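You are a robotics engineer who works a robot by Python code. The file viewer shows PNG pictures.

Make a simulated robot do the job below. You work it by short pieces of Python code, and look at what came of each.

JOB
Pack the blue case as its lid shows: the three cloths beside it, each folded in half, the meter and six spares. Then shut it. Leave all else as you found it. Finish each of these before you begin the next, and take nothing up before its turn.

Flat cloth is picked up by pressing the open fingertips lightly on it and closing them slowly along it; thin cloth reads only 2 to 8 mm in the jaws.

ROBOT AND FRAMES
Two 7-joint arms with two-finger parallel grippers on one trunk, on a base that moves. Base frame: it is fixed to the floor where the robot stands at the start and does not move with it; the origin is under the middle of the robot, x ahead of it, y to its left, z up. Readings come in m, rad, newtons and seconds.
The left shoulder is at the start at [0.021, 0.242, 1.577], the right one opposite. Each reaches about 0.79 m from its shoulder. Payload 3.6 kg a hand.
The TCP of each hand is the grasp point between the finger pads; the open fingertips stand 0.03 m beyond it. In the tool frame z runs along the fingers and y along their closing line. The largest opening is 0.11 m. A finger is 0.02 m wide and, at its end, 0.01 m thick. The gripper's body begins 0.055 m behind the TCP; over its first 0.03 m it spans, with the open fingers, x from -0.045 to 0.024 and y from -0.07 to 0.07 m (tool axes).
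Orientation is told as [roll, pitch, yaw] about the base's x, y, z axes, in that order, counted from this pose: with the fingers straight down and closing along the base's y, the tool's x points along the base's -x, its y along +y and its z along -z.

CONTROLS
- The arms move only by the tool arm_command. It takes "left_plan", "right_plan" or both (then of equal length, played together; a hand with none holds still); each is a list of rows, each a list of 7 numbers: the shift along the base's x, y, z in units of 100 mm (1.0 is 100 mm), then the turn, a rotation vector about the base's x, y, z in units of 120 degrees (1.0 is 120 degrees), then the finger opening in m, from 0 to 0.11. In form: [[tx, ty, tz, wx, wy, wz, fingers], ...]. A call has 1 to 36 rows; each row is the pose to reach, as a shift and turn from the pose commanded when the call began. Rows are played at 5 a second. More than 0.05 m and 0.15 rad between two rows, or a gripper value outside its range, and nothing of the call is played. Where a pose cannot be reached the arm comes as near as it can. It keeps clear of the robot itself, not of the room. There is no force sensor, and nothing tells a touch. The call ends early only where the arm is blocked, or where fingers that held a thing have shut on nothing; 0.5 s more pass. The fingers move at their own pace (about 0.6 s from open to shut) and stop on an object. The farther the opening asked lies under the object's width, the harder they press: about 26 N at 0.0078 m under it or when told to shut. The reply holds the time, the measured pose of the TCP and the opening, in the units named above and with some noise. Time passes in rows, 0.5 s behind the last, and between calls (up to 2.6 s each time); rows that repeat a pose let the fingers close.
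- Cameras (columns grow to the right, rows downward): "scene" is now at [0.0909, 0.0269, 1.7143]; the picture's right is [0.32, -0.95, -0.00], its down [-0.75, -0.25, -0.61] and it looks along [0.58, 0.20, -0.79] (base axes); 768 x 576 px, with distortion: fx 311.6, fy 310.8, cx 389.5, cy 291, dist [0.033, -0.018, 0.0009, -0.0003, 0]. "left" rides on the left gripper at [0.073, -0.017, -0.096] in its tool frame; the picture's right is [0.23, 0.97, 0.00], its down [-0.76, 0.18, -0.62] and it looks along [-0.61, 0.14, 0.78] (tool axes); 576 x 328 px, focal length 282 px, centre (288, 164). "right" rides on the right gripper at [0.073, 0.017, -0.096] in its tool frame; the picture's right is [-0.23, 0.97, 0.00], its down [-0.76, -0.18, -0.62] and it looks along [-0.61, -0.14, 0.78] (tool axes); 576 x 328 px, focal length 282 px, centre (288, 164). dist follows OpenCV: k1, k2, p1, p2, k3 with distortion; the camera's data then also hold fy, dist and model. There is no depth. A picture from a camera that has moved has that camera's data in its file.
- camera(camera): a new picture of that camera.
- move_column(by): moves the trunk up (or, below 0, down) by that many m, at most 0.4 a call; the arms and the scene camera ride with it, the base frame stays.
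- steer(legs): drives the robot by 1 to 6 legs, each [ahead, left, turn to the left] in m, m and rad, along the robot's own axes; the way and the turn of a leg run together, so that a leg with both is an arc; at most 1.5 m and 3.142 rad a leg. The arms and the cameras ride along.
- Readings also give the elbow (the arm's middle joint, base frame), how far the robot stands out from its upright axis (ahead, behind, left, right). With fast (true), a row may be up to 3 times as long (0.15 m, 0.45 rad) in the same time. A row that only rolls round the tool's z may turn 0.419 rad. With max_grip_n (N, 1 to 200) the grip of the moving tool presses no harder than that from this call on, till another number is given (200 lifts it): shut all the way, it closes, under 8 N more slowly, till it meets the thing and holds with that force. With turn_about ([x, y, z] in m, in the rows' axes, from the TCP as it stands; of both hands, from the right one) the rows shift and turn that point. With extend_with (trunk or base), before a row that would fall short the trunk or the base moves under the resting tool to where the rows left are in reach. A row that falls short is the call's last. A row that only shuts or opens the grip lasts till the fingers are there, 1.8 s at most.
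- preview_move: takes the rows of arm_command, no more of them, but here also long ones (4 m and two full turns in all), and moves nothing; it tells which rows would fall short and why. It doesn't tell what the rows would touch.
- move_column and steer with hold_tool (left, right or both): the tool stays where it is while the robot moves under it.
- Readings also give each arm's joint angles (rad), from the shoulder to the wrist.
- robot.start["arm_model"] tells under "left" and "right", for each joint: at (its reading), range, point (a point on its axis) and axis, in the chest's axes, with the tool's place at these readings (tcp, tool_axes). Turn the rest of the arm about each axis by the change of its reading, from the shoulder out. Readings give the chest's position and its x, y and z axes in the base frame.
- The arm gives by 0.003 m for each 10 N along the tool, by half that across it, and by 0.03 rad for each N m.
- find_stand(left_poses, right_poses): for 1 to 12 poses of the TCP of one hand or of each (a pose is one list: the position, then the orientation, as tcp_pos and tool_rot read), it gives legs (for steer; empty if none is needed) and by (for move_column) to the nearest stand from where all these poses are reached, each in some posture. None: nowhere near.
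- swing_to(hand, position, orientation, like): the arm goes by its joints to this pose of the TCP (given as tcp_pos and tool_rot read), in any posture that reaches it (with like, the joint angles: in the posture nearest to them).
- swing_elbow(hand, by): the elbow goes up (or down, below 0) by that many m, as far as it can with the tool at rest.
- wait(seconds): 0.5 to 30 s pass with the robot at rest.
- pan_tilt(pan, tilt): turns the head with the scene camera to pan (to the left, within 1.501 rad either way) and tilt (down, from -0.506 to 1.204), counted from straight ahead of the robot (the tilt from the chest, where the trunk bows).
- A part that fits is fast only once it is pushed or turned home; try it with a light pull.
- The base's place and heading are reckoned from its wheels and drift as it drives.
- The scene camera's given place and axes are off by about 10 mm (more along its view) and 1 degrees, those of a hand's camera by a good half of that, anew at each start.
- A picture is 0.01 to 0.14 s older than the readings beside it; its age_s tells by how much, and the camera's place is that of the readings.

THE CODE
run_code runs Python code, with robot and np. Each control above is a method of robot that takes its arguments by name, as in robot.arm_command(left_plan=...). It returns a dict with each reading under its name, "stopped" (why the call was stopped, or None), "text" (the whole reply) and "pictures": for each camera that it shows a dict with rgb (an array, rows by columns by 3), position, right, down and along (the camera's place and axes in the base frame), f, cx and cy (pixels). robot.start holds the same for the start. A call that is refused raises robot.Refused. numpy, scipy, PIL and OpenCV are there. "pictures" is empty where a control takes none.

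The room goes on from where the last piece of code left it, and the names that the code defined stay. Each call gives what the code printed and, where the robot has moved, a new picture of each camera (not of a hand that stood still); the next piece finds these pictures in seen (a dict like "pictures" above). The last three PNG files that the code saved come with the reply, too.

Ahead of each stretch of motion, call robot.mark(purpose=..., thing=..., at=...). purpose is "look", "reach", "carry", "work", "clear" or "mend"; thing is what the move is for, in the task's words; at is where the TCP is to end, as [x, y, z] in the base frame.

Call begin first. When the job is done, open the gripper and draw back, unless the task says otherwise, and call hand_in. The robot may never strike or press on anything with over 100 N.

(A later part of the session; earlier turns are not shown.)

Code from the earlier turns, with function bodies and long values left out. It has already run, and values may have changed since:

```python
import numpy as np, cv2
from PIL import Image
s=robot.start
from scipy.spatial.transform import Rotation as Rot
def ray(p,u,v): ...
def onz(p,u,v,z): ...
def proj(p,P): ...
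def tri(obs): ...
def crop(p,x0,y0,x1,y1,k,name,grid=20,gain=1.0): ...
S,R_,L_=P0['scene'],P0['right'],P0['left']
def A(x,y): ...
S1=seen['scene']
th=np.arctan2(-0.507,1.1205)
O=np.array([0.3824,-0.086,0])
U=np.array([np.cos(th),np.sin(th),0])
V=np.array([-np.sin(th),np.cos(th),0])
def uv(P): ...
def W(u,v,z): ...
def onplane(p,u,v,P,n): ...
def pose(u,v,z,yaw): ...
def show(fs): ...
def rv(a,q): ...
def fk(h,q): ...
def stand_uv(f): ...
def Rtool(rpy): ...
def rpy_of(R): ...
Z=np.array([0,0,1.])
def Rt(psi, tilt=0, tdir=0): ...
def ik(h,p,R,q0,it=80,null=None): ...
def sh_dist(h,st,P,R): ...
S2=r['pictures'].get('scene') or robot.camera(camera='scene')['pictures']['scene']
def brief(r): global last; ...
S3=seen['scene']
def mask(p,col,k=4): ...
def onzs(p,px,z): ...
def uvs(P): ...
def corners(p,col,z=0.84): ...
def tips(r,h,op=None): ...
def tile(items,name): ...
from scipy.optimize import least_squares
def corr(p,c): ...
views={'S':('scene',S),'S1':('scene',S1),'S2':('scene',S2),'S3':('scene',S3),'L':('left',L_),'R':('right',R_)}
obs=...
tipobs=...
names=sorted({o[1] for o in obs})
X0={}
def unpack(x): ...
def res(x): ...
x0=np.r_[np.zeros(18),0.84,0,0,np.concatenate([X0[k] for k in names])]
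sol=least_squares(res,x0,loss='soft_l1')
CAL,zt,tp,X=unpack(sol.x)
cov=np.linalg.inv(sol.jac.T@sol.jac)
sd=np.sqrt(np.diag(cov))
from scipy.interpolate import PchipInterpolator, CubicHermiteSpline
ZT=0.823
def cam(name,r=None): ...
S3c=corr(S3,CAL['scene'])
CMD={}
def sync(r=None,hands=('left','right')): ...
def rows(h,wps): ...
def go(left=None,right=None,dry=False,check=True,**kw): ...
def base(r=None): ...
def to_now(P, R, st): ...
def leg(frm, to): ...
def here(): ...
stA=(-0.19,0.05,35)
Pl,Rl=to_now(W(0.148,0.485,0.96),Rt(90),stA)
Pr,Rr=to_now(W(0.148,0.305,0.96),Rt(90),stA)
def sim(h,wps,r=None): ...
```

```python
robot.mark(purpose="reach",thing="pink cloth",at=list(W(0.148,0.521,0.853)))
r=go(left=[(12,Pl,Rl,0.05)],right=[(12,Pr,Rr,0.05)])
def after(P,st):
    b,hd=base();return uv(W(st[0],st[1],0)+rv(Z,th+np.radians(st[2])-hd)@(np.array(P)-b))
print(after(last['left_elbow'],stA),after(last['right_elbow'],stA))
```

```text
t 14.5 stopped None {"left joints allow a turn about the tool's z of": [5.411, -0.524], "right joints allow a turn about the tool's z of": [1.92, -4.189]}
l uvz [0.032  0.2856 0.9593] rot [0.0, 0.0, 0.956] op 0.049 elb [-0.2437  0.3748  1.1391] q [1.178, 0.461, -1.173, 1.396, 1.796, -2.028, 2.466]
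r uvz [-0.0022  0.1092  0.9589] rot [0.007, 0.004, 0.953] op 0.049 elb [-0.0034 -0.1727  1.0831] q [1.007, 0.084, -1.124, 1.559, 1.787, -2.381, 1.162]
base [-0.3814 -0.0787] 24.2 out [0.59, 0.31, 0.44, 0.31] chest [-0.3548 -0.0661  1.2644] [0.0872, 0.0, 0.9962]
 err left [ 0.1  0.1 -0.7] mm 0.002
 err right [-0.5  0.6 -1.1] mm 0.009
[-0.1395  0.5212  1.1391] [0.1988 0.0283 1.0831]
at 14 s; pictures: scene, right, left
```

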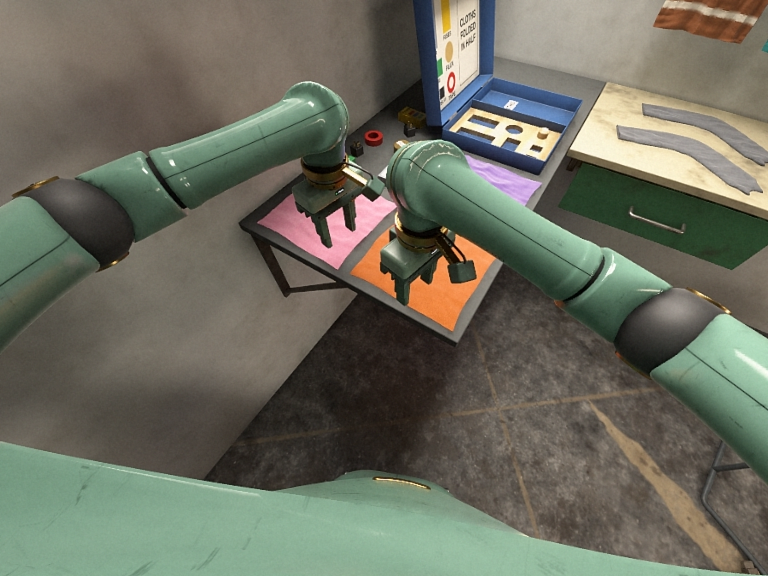

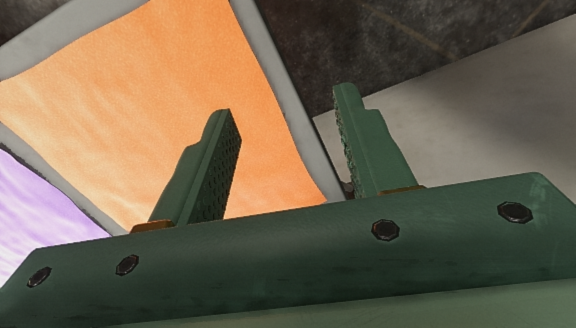

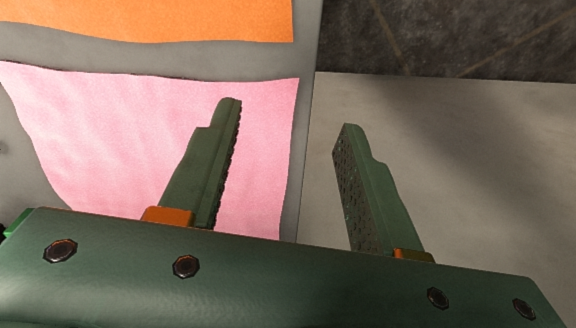

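```python
L4,R4,S4=seen['left'],seen['right'],seen['scene'];r4=last
for n,p,c in(('L',L4,'left'),('R',R4,'right')):
    print(n,{k:np.round(proj(corr(p,CAL[c]),[*X[k],zt])[0]).tolist() for k in names[:8]+['pu3']})
tile([(L4,270,25,330,95,8),(L4,0,40,60,110,8)],'a.png')
tile([(R4,300,170,360,230,8),(R4,0,60,60,170,6),(R4,90,190,150,250,8)],'b.png')
def elbow_circle(h,r=None):
    r=r or last;c=np.array(r['chest position']);Rc=np.array(r['chest axes']).T;q0=np.array(r[h+'_joint angles']);P,R,_,_=fk(h,q0);out=[]
    for sgn in(-1,1):
        q=q0.copy();prev=None
        for i in range(14):
            t,Rr_,pts,axs=fk(h,q);J=np.vstack([np.cross(axs,t-pts).T,axs.T]);n=np.linalg.svd(J)[2][-1]
            n=n*(np.sign(n@prev) if prev is not None else sgn);prev=n
            q,e=ik(h,P,R,q+0.15*n);out.append((c+Rc@fk(h,q)[2][3],q.copy(),e))
    return out
for E,q,e in elbow_circle('left')[::2]: print(after(E,stA),np.round(q,2),round(e,4))
```

```text
L {'or0': [379.0, -1065.0], 'or1': [-821.0, -1295.0], 'or2': [-31.0, 30.0], 'or3': [294.0, 48.0], 'pk0': [298.0, 87.0], 'pk1': [1.0, 72.0], 'pk2': [106.0, 248.0], 'pk3': [281.0, 257.0], 'pu3': [-73.0, 29.0]}
R {'or0': [200.0, -48.0], 'or1': [-36.0, 92.0], 'or2': [154.0, 248.0], 'or3': [322.0, 198.0], 'pk0': [335.0, 214.0], 'pk1': [171.0, 259.0], 'pk2': [253.0, 325.0], 'pk3': [376.0, 304.0], 'pu3': [136.0, 254.0]}
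[-0.1397  0.514   1.1242] [ 1.12  0.44 -1.07  1.4   1.77 -2.11  2.48] 0.0
[-0.1374  0.4944  1.0972] [ 1.01  0.37 -0.88  1.4   1.72 -2.29  2.52] 0.0
[-0.1317  0.4696  1.0733] [ 0.92  0.28 -0.68  1.4   1.66 -2.47  2.54] 0.0
[-0.1225  0.4399  1.0542] [ 0.84  0.17 -0.5   1.4   1.6  -2.65  2.56] 0.0
[-0.1096  0.406   1.0415] [ 0.78  0.04 -0.31  1.4   1.51 -2.81  2.55] 0.0
[-0.1063  0.3982  1.0398] [ 0.78  0.01 -0.27  1.4   1.48 -2.84  2.54] 0.0002
[-0.1063  0.3982  1.0398] [ 0.78  0.01 -0.27  1.4   1.48 -2.84  2.54] 0.0002
[-0.1389  0.5282  1.153 ] [ 1.24  0.48 -1.27  1.4   1.82 -1.94  2.45] 0.0
[-0.1354  0.5371  1.1828] [ 1.37  0.5  -1.48  1.4   1.88 -1.78  2.41] 0.0
[-0.1294  0.541   1.2128] [ 1.49  0.5  -1.68  1.4   1.94 -1.62  2.36] 0.0
[-0.121   0.5398  1.2426] [ 1.62  0.48 -1.89  1.4   2.02 -1.47  2.3 ] 0.0
[-0.1105  0.5333  1.2714] [ 1.74  0.43 -2.08  1.4   2.11 -1.31  2.24] 0.0
[-0.098   0.5218  1.2981] [ 1.84  0.37 -2.27  1.4   2.21 -1.17  2.15] 0.0
[-0.0843  0.5059  1.3212] [ 1.92  0.29 -2.44  1.4   2.34 -1.03  2.05] 0.0
at 14 s; pictures: a.png, t.png, b.png
```

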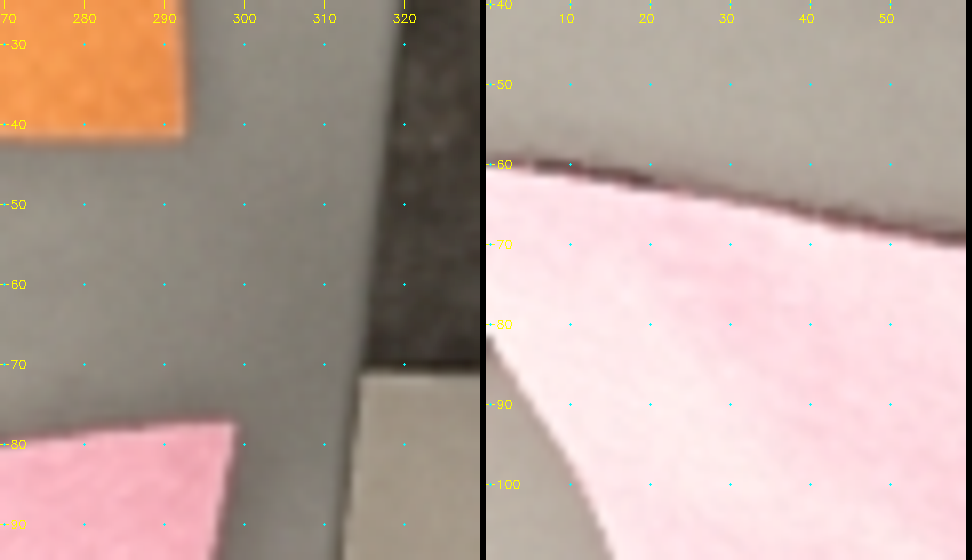

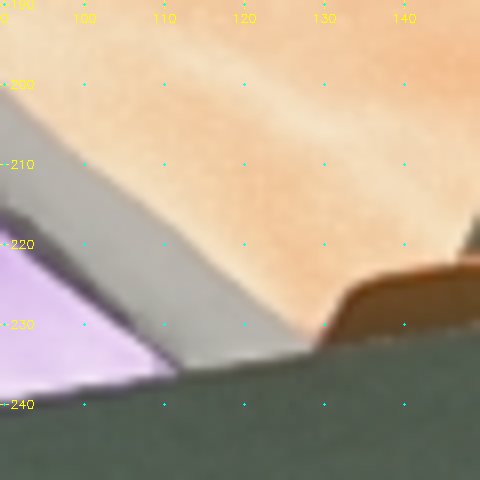

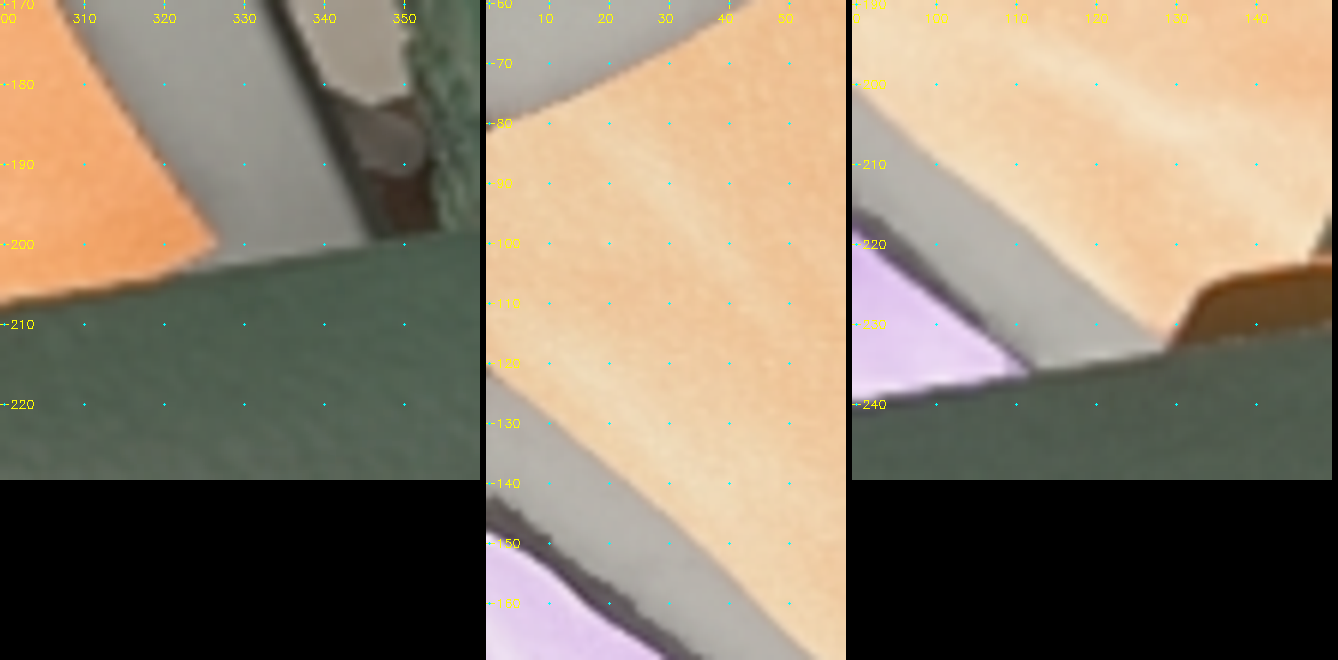

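```python
views.update({'L4':('left',L4),'R4':('right',R4)})
obs+=[('L4','or3',(292.8,42.2)),('L4','pk0',(299,77.2)),('L4','pk1',(-12,59)),('R4','or3',(326.8,199.8))]
hv_=['L','R','L4','R4']
def res2(x):
    off=x[-12:].reshape(4,3);x=x[:-12]
    C,zt,tp,X=unpack(x);cv={n:corr(p,C[c]) for n,(c,p) in views.items()};r=[]
    for n,k,c in obs:
        P=np.array([*X[k],zt])-(off[hv_.index(n)] if n in hv_ else 0)
        r+=list((proj(cv[n],P)[0]-c)/(0.6 if n[0]=='S' else 1.2))
    for n,rd,h,px in tipobs:
        R=Rtool(rd[h+'_tool_rot']);p=np.array(rd[h+'_tcp_pos']);o=rd[h+'_opening']/2+tp[0]
        T=[p+R@np.array([a,b,0.03+tp[1]]) for b in(-o,o) for a in(-0.01,0.01)]
        for t,c in zip(T,px):
            if c: r+=list((proj(cv[n],t)[0]-c)/(3.0 if n[0]=='S' else 0.8))
    r+=list(C['scene']/[.012,.012,.012,.008,.008,.02])
    for h in('left','right'): r+=list(C[h]/[.007,.007,.007,.004,.004,.006])
    r+=list(tp/[0.0015,0.001]);r+=list(off.ravel()/0.0022)
    return np.array(r)
sol2=least_squares(res2,np.r_[sol.x,np.zeros(12)],loss='soft_l1');CAL,zt,tp,X=unpack(sol2.x[:-12])
print(CAL,zt,tp,sol2.cost,sol2.x[-12:].reshape(4,3))
for k in names: print(k,uv([*X[k],zt]))
robot.mark(purpose="reach",thing="pink cloth",at=list(W(0.148,0.521,0.853)))
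r=robot.swing_elbow(hand='left',by=-0.06);brief(r)
print(after(last['left_elbow'],stA))
if after(last['left_elbow'],stA)[1]<0.49:
    r=robot.steer(legs=[leg(here(),stA)]);brief(r);sync()
```

```text
{'scene': array([ 0.0087, -0.0011,  0.0057,  0.0047,  0.0067,  0.0271]), 'left': array([-0.006 ,  0.0019, -0.0076, -0.    , -0.0022,  0.0026]), 'right': array([-0.0062, -0.0065, -0.005 ,  0.0041,  0.0033,  0.0042])} 0.8264466840133883 [ 0.0006 -0.0003] 29.877614391194257 [[ 0.0012 -0.001  -0.    ]
 [ 0.0028 -0.0012 -0.0003]
 [ 0.0011  0.0067 -0.0005]
 [ 0.0031 -0.0025 -0.0002]]
or0 [0.0223 0.0287 0.8264]
or1 [0.2667 0.0252 0.8264]
or2 [0.2721 0.2733 0.8264]
or3 [0.0281 0.2767 0.8264]
pk0 [0.0221 0.3066 0.8264]
pk1 [0.2677 0.3042 0.8264]
pk2 [0.2682 0.5476 0.8264]
pk3 [0.0306 0.5576 0.8264]
pu0 [0.2965 0.03   0.8264]
pu1 [0.5396 0.0279 0.8264]
pu2 [0.5477 0.2714 0.8264]
pu3 [0.3029 0.2734 0.8264]
t 15.5 stopped None {}
l uvz [0.0318 0.286  0.9595] rot [-0.003, 0.005, 0.953] op 0.049 elb [-0.2464  0.3329  1.0828] q [0.949, 0.314, -0.752, 1.396, 1.684, -2.393, 2.524]
r uvz [-0.0023  0.1091  0.9589] rot [0.007, 0.004, 0.953] op 0.049 elb [-0.0036 -0.1726  1.084 ] q [1.005, 0.084, -1.124, 1.559, 1.785, -2.379, 1.161]
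base [-0.3814 -0.0787] 24.2 out [0.59, 0.31, 0.4, 0.31] chest [-0.3548 -0.0663  1.2648] [0.0869, 0.0, 0.9962]
[-0.1343  0.4796  1.0828]
t 19.0 stopped None {}
l uvz [0.1474 0.4822 0.9598] rot [-0.003, 0.002, 1.136] op 0.049 elb [-0.1344  0.4781  1.083 ] q [0.951, 0.314, -0.757, 1.396, 1.684, -2.391, 2.524]
r uvz [0.1462 0.3022 0.9595] rot [0.007, 0.003, 1.136] op 0.049 elb [0.1966 0.0253 1.0839] q [1.007, 0.084, -1.124, 1.56, 1.787, -2.381, 1.162]
base [-0.1984  0.0484] 34.7 out [0.59, 0.28, 0.4, 0.31] chest [-0.1685  0.0652  1.2651] [0.0851, 0.0158, 0.9962]
at 19 s; pictures: scene, right, left
```

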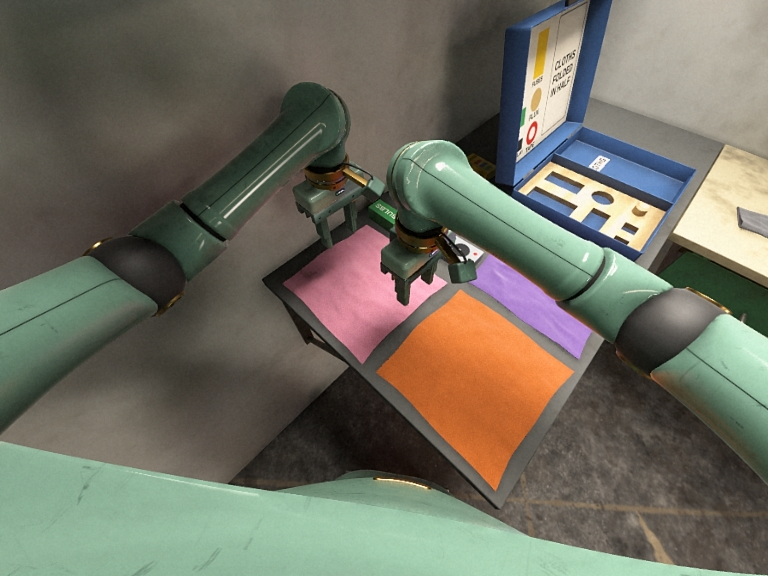

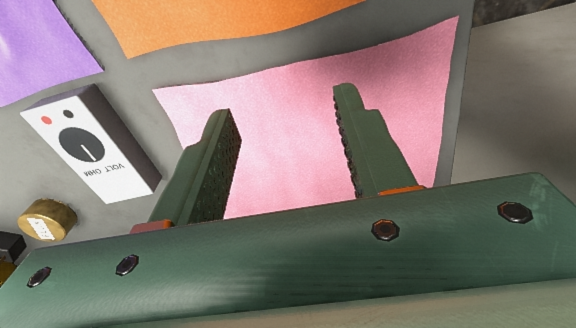

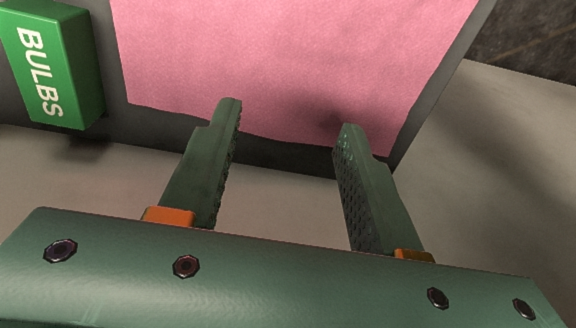

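```python
L5,R5,S5=seen['left'],seen['right'],seen['scene'];r5=last
ZT=0.825
def ortho(p,u0,u1,v0,v1,z,name=None,res=0.0005,grid=0.02,gain=1.0,marks=()):
    us=np.arange(u0,u1,res);vs=np.arange(v1,v0,-res);uu,vv=np.meshgrid(us,vs)
    P=O+uu.reshape(-1,1)*U+vv.reshape(-1,1)*V+np.array([0,0,z])
    px=proj(p,P).astype(np.float32);px[((P-p['position'])@p['along'])<0.01]=-10
    a=cv2.remap(p['rgb'],px[:,0].reshape(uu.shape),px[:,1].reshape(uu.shape),cv2.INTER_CUBIC)
    if gain!=1: a=(255*(a/255.)**(1/gain)).astype(np.uint8)
    a=a.copy()
    if grid:
        for u in np.arange(np.ceil(u0/grid)*grid,u1,grid):
            x=int(round((u-u0)/res));cv2.putText(a,f'{u*1000:.0f}',(x-12,12),0,0.35,(255,255,0),1)
            for v in np.arange(np.ceil(v0/grid)*grid,v1,grid):
                y=int(round((v1-v)/res));cv2.circle(a,(x,y),1,(0,255,255),-1)
        for v in np.arange(np.ceil(v0/grid)*grid,v1,grid):
            cv2.putText(a,f'{v*1000:.0f}',(2,int(round((v1-v)/res))+4),0,0.35,(255,255,0),1)
    for m in marks:
        m=np.array(m,float).reshape(-1,2);q=np.stack([(m[:,0]-u0)/res,(v1-m[:,1])/res],1)
        if len(q)==1: cv2.drawMarker(a,tuple(int(round(t)) for t in q[0]),(255,0,0),0,12,1)
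        else: cv2.polylines(a,[np.round(q).astype(np.int32)],True,(255,0,0),1)
    if name: Image.fromarray(a).save(name)
    return a
Lc,Rc_,Sc=cam('left'),cam('right'),cam('scene')
print('L',uv(onz(Lc,128,102,ZT)),uv(onz(Lc,389,156.5,ZT)),'wall',uv(onz(Lc,300,171,ZT)))
print('R',uv(onz(Rc_,152,89,ZT)),uv(onz(Rc_,459,15,ZT)))
for col in('pk','or'): print('S',col,[np.round(q,4) for c,q in corners(Sc,col,ZT)])
Image.fromarray(np.hstack([ortho(p,0,0.32,0.26,0.62,ZT,res=0.0006) for p in(Lc,Rc_,Sc)])).save('a.png')
```

```text
L [0.2768 0.5502 0.825 ] [0.0278 0.5534 0.825 ] wall [0.1101 0.5922 0.825 ]
R [0.2653 0.3056 0.825 ] [0.0167 0.3071 0.825 ]
S pk [array([0.0242, 0.3077]), array([0.2692, 0.3057]), array([0.2714, 0.5508]), array([0.0358, 0.5163])]
S or [array([0.0238, 0.0284]), array([0.2691, 0.0256]), array([0.2735, 0.275 ]), array([0.0303, 0.2756])]
at 19 s; pictures: a.png
```

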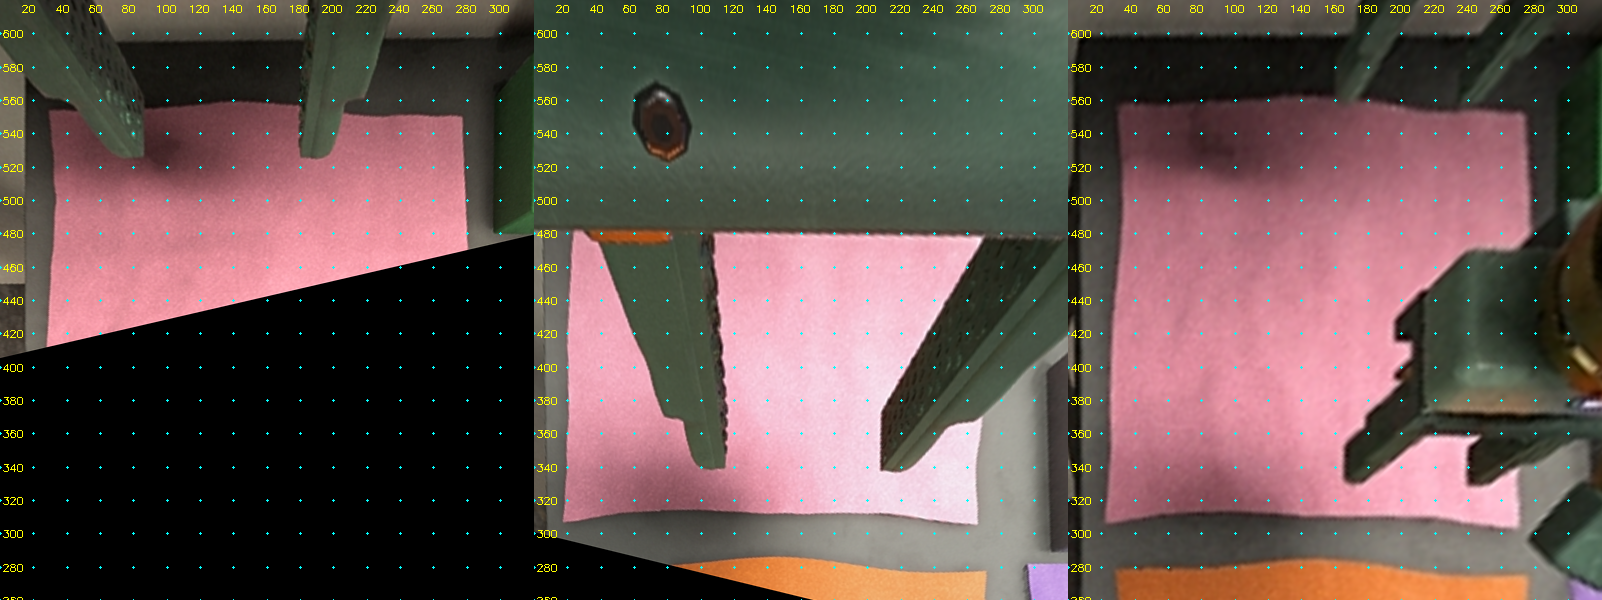

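```python
robot.mark(purpose="reach",thing="pink cloth",at=list(W(0.154,0.518,0.854)))
r=go(left=[(5,W(0.154,0.518,0.868),Rt(88),0.05),(3,W(0.154,0.518,0.854))],right=[(5,W(0.144,0.342,0.868),Rt(88),0.05),(3,W(0.144,0.342,0.854))])
```

```text
t 21.1 stopped None {"left joints allow a turn about the tool's z of": [4.887, -1.047], "right joints allow a turn about the tool's z of": [2.443, -3.665]}
l uvz [0.1534 0.5179 0.8539] rot [-0.002, 0.002, 1.108] op 0.049 elb [-0.1296  0.4549  1.0648] q [0.888, 0.243, -0.742, 1.03, 1.276, -1.92, 1.997]
r uvz [0.1438 0.3419 0.8536] rot [0.002, 0.0, 1.115] op 0.049 elb [0.1438 0.0521 1.0559] q [0.881, -0.084, -1.127, 1.143, 1.314, -1.963, 0.735]
base [-0.1984  0.0484] 34.7 out [0.62, 0.28, 0.38, 0.3] chest [-0.1683  0.0656  1.265 ] [0.0854, 0.0161, 0.9962]
 err left [-0.6 -0.1 -0.1] mm 0.004
 err right [-0.2 -0.1 -0.4] mm 0.004
at 21 s; pictures: scene, right, left
```

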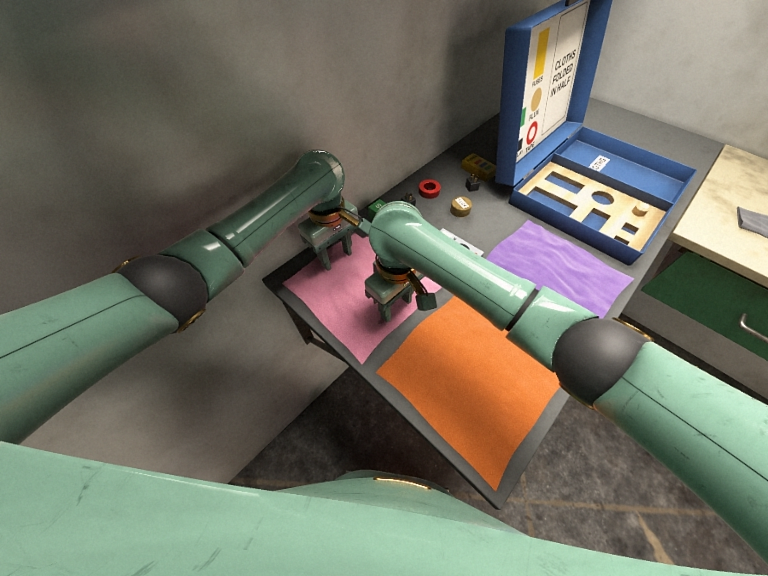

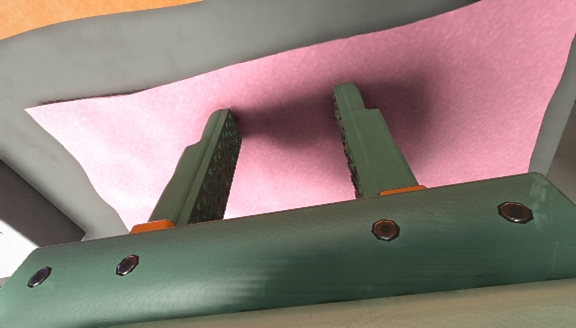

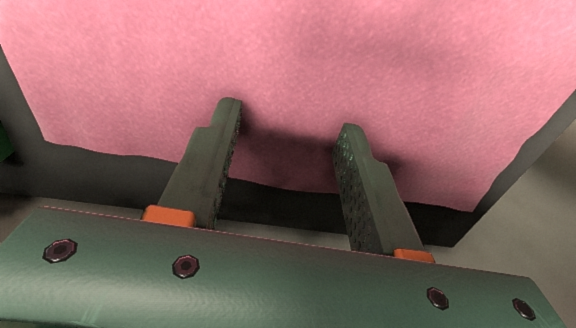

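```python
L6,R6=seen['left'],seen['right']
L6c,R6c=cam('left'),cam('right')
tile([(L5,108,82,148,122,8),(L6,25,121,65,161,8),(L5,369,136,409,176,8),(L6,453,191,493,231,8)],'a.png')
tile([(R5,132,69,172,109,8),(R6,3,87,43,127,8)],'b.png')
for o in([(Lc,128,102),(L6c,45,141)],[(Lc,389,156.5),(L6c,473,211)],[(Rc_,152,89),(R6c,23,107)]):
    Xp,e=tri(o);print(uv(Xp),e)
print(uv(onz(L6c,45,141,.824)),uv(onz(L6c,473,211,.824)),uv(onz(R6c,23,107,.824)))
```

```text
[0.2781 0.5518 0.8225] [0.0001, 0.0001]
[0.0275 0.5537 0.8244] [0.0001, 0.0001]
[0.2647 0.3048 0.8257] [0.0005, 0.0005]
[0.2767 0.5505 0.824 ] [0.027 0.554 0.824] [0.2664 0.3048 0.824 ]
at 21 s; pictures: a.png, t.png, b.png
```

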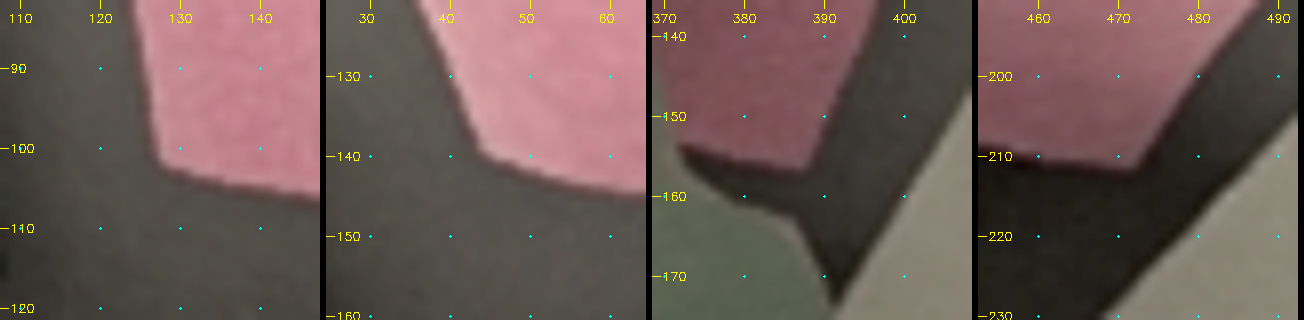

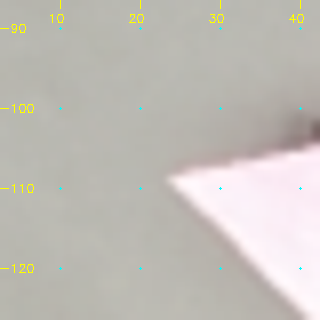

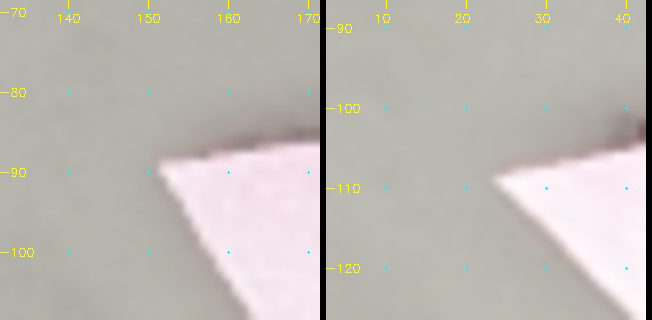

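```python
robot.mark(purpose="work",thing="pink cloth",at=list(W(0.154,0.518,0.851)))
r=go(left=[(2,W(0.154,0.518,0.851))],right=[(2,W(0.144,0.342,0.851))])
```

```text
t 21.7 stopped None {"left joints allow a turn about the tool's z of": [4.887, -1.047], "right joints allow a turn about the tool's z of": [2.443, -3.665]}
l uvz [0.154  0.5184 0.8508] rot [-0.002, 0.002, 1.108] op 0.049 elb [-0.1282  0.4546  1.0648] q [0.888, 0.239, -0.742, 1.014, 1.267, -1.904, 1.984]
r uvz [0.1437 0.3423 0.8514] rot [0.002, 0.0, 1.117] op 0.049 elb [0.1428 0.0524 1.056 ] q [0.88, -0.086, -1.129, 1.134, 1.307, -1.955, 0.728]
base [-0.1984  0.0484] 34.7 out [0.62, 0.28, 0.38, 0.3] chest [-0.1683  0.0656  1.265 ] [0.0855, 0.016, 0.9962]
 err left [-0.   0.4 -0.2] mm 0.004
 err right [-0.3  0.3  0.4] mm 0.006
at 22 s; pictures: scene, left
```

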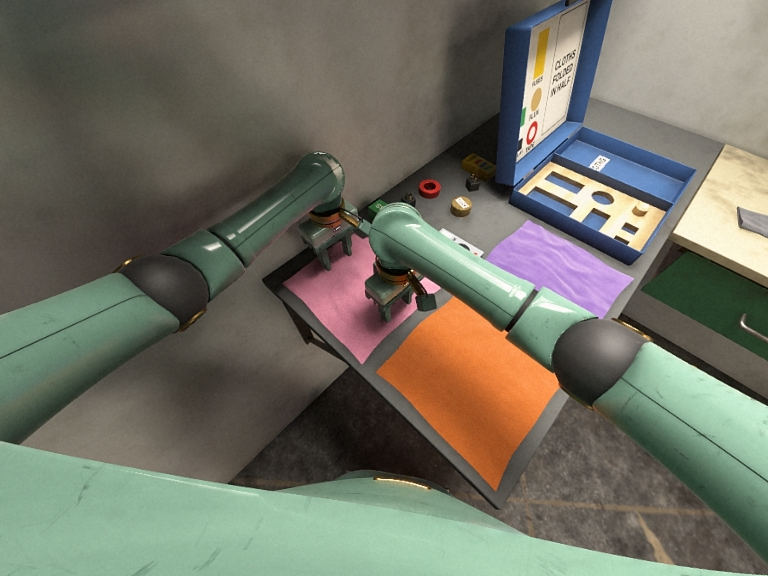

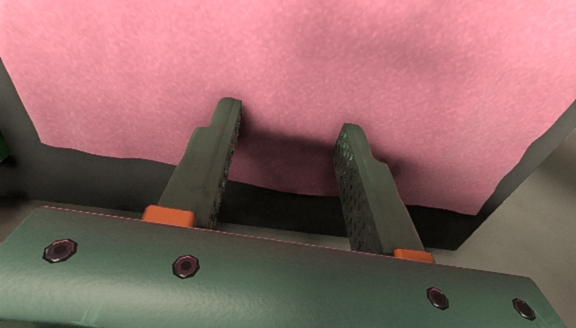

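```python
r=go(left=[(2,W(0.154,0.518,0.848),None,0.05),(11,None,None,0.0),(2,None,None,0.0)],right=[(2,W(0.144,0.342,0.8495),None,0.05),(11,None,None,0.0),(2,None,None,0.0)])
seen_r=robot.camera(camera='right')['pictures']['right'];seen_l=robot.camera(camera='left')['pictures']['left']
Image.fromarray(np.vstack([seen_l['rgb'],seen_r['rgb']])).resize((1152,1312),Image.BICUBIC).save('a.png')
```

```text
t 31.5 stopped None {"left joints allow a turn about the tool's z of": [4.887, -1.047], "right joints allow a turn about the tool's z of": [2.443, -3.665]}
l uvz [0.1543 0.5181 0.85  ] rot [0.0, -0.003, 1.115] op 0.0022 elb [-0.1265  0.4531  1.065 ] q [0.89, 0.234, -0.744, 1.007, 1.258, -1.902, 1.991]
r uvz [0.143  0.342  0.8511] rot [0.004, -0.003, 1.113] op 0.0022 elb [0.1428 0.0524 1.056 ] q [0.878, -0.086, -1.127, 1.134, 1.304, -1.948, 0.726]
base [-0.1984  0.0484] 34.7 out [0.62, 0.28, 0.37, 0.3] chest [-0.1689  0.0653  1.2651] [0.0848, 0.016, 0.9963]
 err left [0.3 0.1 2. ] mm 0.005
 err right [-1.  -0.   1.6] mm 0.005
at 32 s; pictures: scene, right, left, a.png
```

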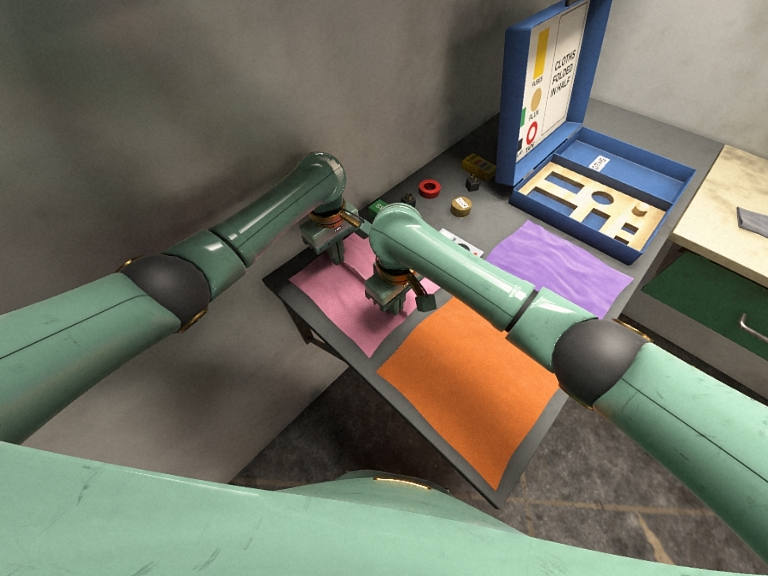

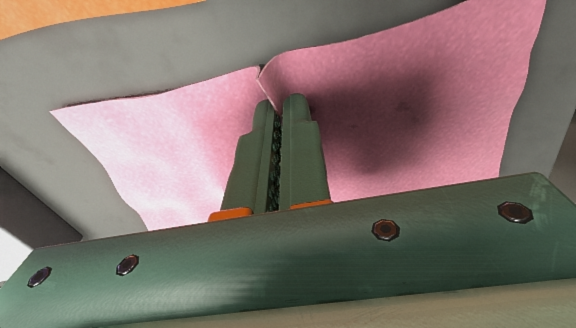

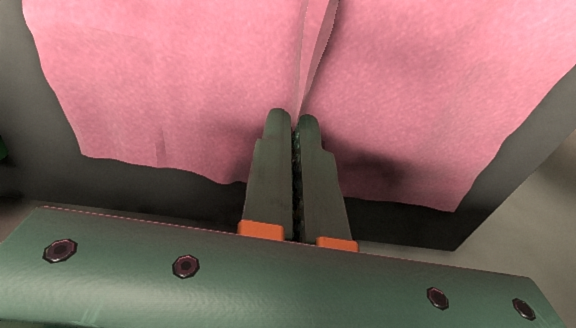

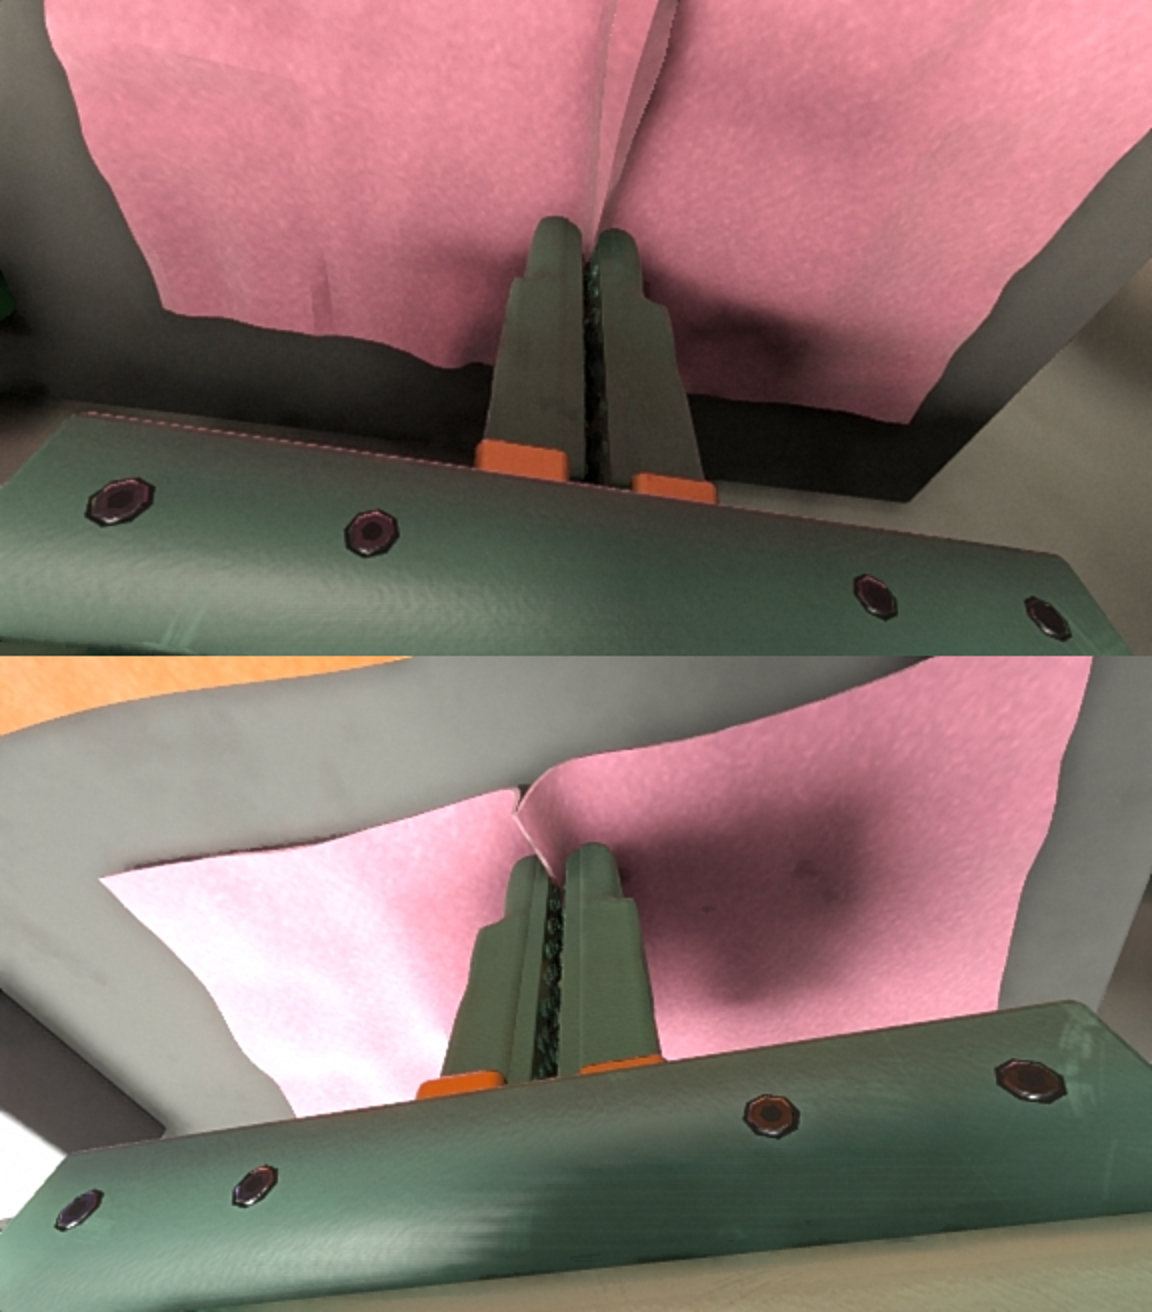

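```python
L7c,R7c=cam('left'),cam('right')
print(uv(onz(L7c,81,154,.823)),uv(onz(L7c,455,211.5,.823)),uv(onz(R7c,50,111,.823)))
print(uv(onz(L7c,25,40,.823)),uv(onz(L7c,576,66,.823)),uv(onz(R7c,140,222,.823)),uv(onz(R7c,503,150,.823)))
S7c=cam('scene')
crop(S7c,480,0,720,280,5,'a.png',grid=10)
for tl in(0,15):
  for h,P in(('left',W(0.154,0.478,1.02)),('right',W(0.144,0.302,1.02))):
    print(tl,h,sim(h,[(10,P,Rt(88,tl,0))])[-1])
```

```text
[0.2585 0.554  0.823 ] [0.0405 0.554  0.823 ] [0.2522 0.3093 0.823 ]
[0.2662 0.4973 0.823 ] [0.0426 0.4612 0.823 ] [0.2579 0.3939 0.823 ] [0.0352 0.3909 0.823 ]
0 left (array([-0.1199,  0.4921,  1.1167]), array([ 1.0837,  0.3269, -0.8004,  1.4259,  1.9418, -2.5729,  2.7131]), np.float64(0.00015093811086219842))
0 right (array([0.2177, 0.0355, 1.1243]), array([ 1.1575,  0.0975, -1.1458,  1.6229,  2.0329, -2.4853,  1.3702]), np.float64(0.00013213195459813826))
15 left (array([-0.1579,  0.4927,  1.0824]), array([ 0.9205,  0.3919, -0.6605,  1.656 ,  1.6361, -2.2797,  2.4895]), np.float64(8.915129941219412e-05))
15 right (array([0.2146, 0.0478, 1.1341]), array([ 1.2035,  0.0639, -1.2796,  1.6918,  1.9672, -2.6176,  1.564 ]), np.float64(4.779768495844551e-07))
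at 32 s; pictures: a.png
```

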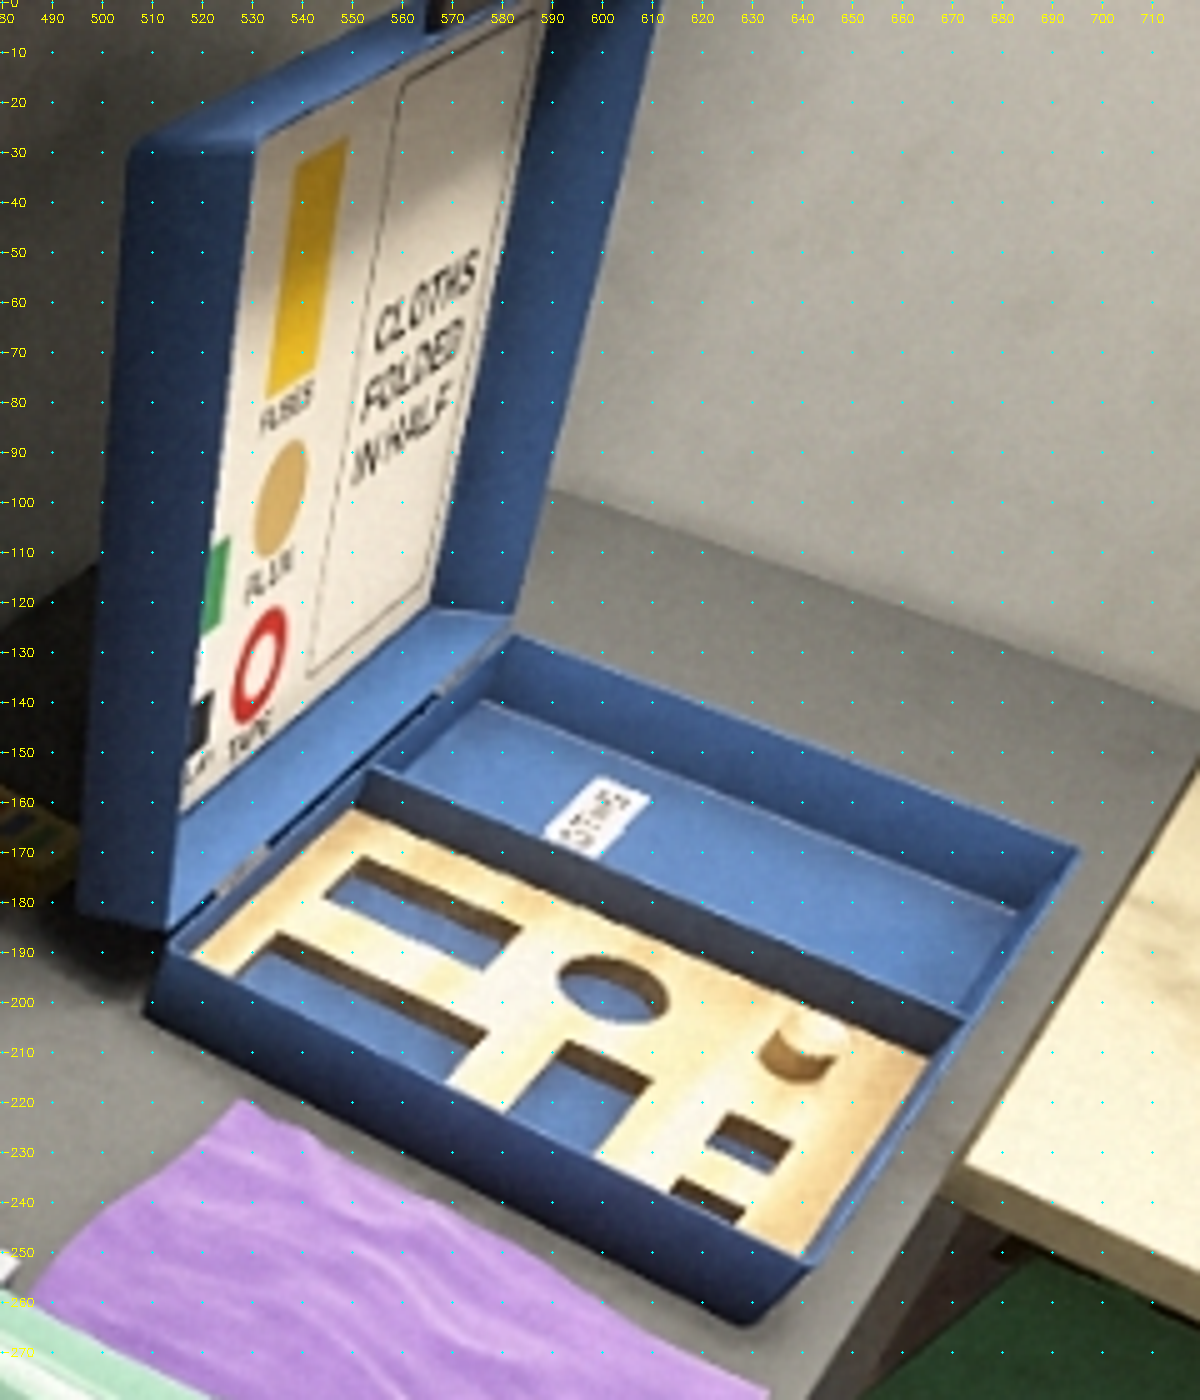

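```python
robot.mark(purpose="work",thing="pink cloth, folding it in half",at=list(W(0.154,0.458,1.03)))
r=go(left=[(4,W(0.154,0.518,0.895),None,0.0),(5,W(0.154,0.508,0.98)),(5,W(0.154,0.458,1.03),Rt(86,8,0))],
     right=[(4,W(0.144,0.342,0.896),None,0.0),(5,W(0.144,0.332,0.98)),(5,W(0.144,0.282,1.03),Rt(86,8,0))])
crop(seen['scene'],250,100,490,380,4,'a.png',grid=0)
```

```text
t 34.7 stopped None {"left joints allow a turn about the tool's z of": [5.76, -0.349], "right joints allow a turn about the tool's z of": [1.745, -4.712]}
l uvz [0.154  0.4577 1.0297] rot [-0.134, -0.005, 1.077] op 0.0022 elb [-0.1371  0.501   1.1111] q [1.052, 0.386, -0.815, 1.604, 1.845, -2.398, 2.651]
r uvz [0.1435 0.2816 1.0296] rot [-0.136, -0.005, 1.075] op 0.0022 elb [0.2386 0.0267 1.1549] q [1.278, 0.162, -1.304, 1.763, 2.047, -2.44, 1.518]
base [-0.1984  0.0484] 34.7 out [0.58, 0.28, 0.42, 0.32] chest [-0.1685  0.0657  1.2651] [0.0853, 0.0161, 0.9962]
 err left [ 0.  -0.3 -0.3] mm 0.007
 err right [-0.5 -0.4 -0.4] mm 0.006
at 35 s; pictures: scene, right, left, a.png
```

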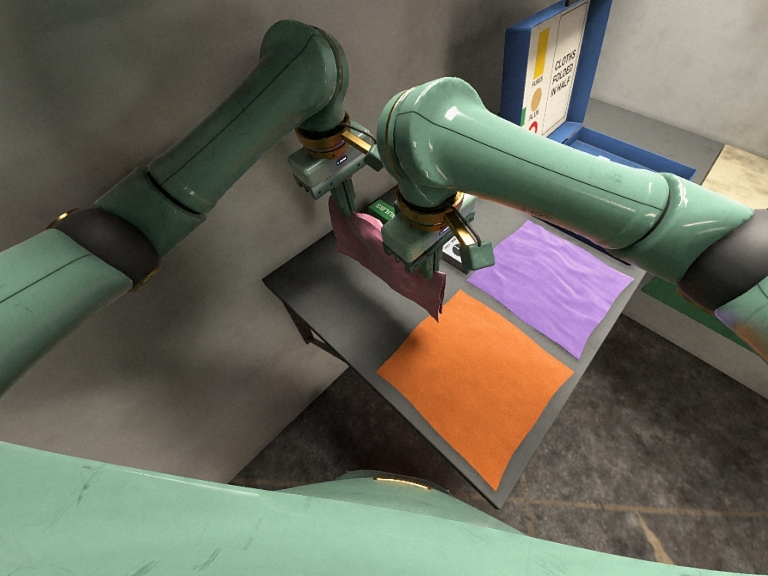

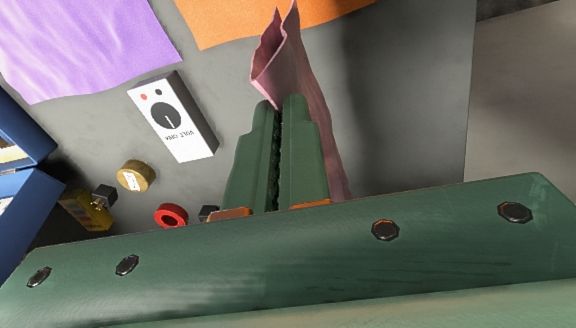

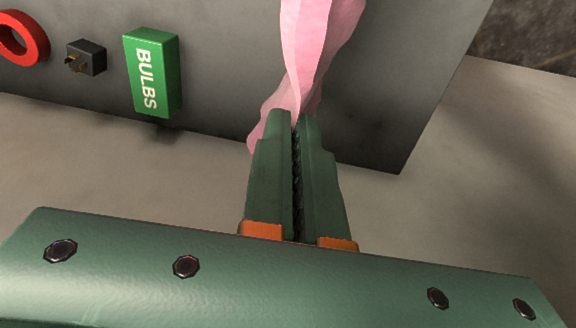

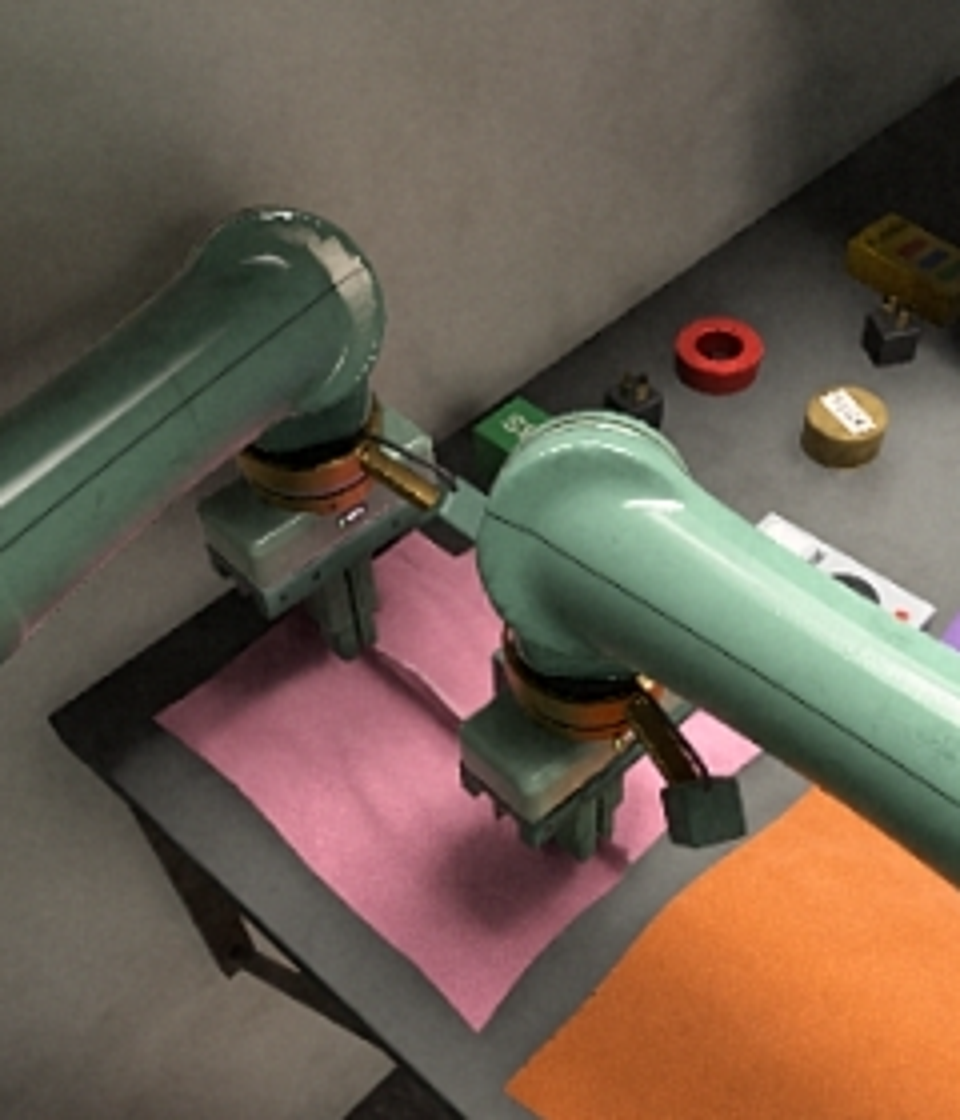

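```python
L8c,R8c,S8c=cam('left'),cam('right'),cam('scene')
ZT=0.821
S3c=corr(S3,CAL['scene']);S1c=corr(S1,CAL['scene']);S0c=corr(S,CAL['scene']);S2c=corr(S2,CAL['scene'])
def B3(x,y): return (240+x/4-.5,y/4-.5)
def B7(x,y): return (480+x/5-.5,y/5-.5)
def B1(x,y): return (50+x/5-.5,120+y/5-.5)
pts={'top FR':[(S3c,*B3(1370,401)),(S7c,*B7(1081,848)),(S1c,*B1(1062,356)),(S0c,*A(1108,518))],
'top BR':[(S3c,*B3(1014,311)),(S7c,*B7(513,633)),(S1c,*B1(679,430)),(S0c,*A(828,398))],
'top FL':[(S3c,*B3(1220,650)),(S7c,*B7(813,1268)),(S1c,*B1(1117,668)),(S0c,*A(936,740))],
'top BL':[(S3c,*B3(812,516)),(S7c,*B7(167,947)),(S1c,*B1(655,768))],
'bot FL':[(S3c,*B3(1196,700)),(S7c,*B7(748,1328)),(S1c,*B1(1128,702))],
'bot BL':[(S3c,*B3(806,569)),(S7c,*B7(143,1014)),(S1c,*B1(688,808))],
'floor BR':[(S3c,*B3(1003,361)),(S7c,*B7(484,700)),(S1c,*B1(703,466))],
'div B':[(S3c,*B3(930,400)),(S7c,*B7(367,765)),(S1c,*B1(680,570))],
'div F':[(S3c,*B3(1305,507)),(S7c,*B7(963,1019)),(S1c,*B1(1079,490))],
'lid TL rim':[(S7c,*B7(255,150)),(S0c,*A(634,250)),(S1c,*B1(186,443))],
'lid TL back':[(S7c,*B7(130,148)),(S0c,*A(586,238)),(S1c,*B1(95,470))],
'lid TR rim':[(S0c,*A(862,90)),(S1c,*B1(304,83)),(S2c,472,72)],
'lid BL back':[(S3c,*B3(748,502)),(S7c,*B7(75,912)),(S1c,*B1(570,790))],
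}
for k,o in pts.items():
    Xp,e=tri(o);print(k,uv(Xp),e)
print('handle',uv(tri([(S4c:=corr(S4,CAL['scene']),630,215),(S1c,342,240)])[0]),uv(tri([(S4c,681,233),(S1c,372,232)])[0]))
print('side tab',uv(onz(S7c,*B7(964,1162),ZT)))
Image.fromarray(ortho(S7c,0.54,1.0,0,0.38,ZT+0.043,res=0.0004)).save('a.png')
```

```text
top FR [0.9641 0.0448 0.8581] [0.0001, 0.0022, 0.0022, 0.0003]
top BR [0.9628 0.3458 0.8574] [0.0001, 0.0024, 0.0006, 0.002]
top FL [0.5777 0.0424 0.8605] [0.0002, 0.0028, 0.0016, 0.0016]
top BL [0.5913 0.3497 0.8526] [0.001, 0.0008, 0.0004]
bot FL [0.5807 0.0441 0.8204] [0.0009, 0.0003, 0.0006]
bot BL [0.582  0.3451 0.8181] [0.0016, 0.0007, 0.0009]
floor BR [0.9667 0.3462 0.8165] [0.0007, 0.0005, 0.001]
div B [0.806  0.35   0.8456] [0.0012, 0.0032, 0.0043]
div F [0.7854 0.0469 0.8577] [0.0022, 0.0025, 0.0016]
lid TL rim [0.5874 0.4252 1.154 ] [0.0014, 0.0007, 0.0021]
lid TL back [0.598  0.4771 1.1416] [0.0021, 0.001, 0.0012]
lid TR rim [0.9357 0.4122 1.1675] [0.0006, 0.0002, 0.0008]
lid BL back [0.5934 0.4038 0.8465] [0.0006, 0.0022, 0.0025]
handle [ 0.7179 -0.2305  0.7045] [ 0.7385 -0.3737  0.69  ]
side tab [0.7484 0.0091 0.821 ]
at 35 s; pictures: a.png
```

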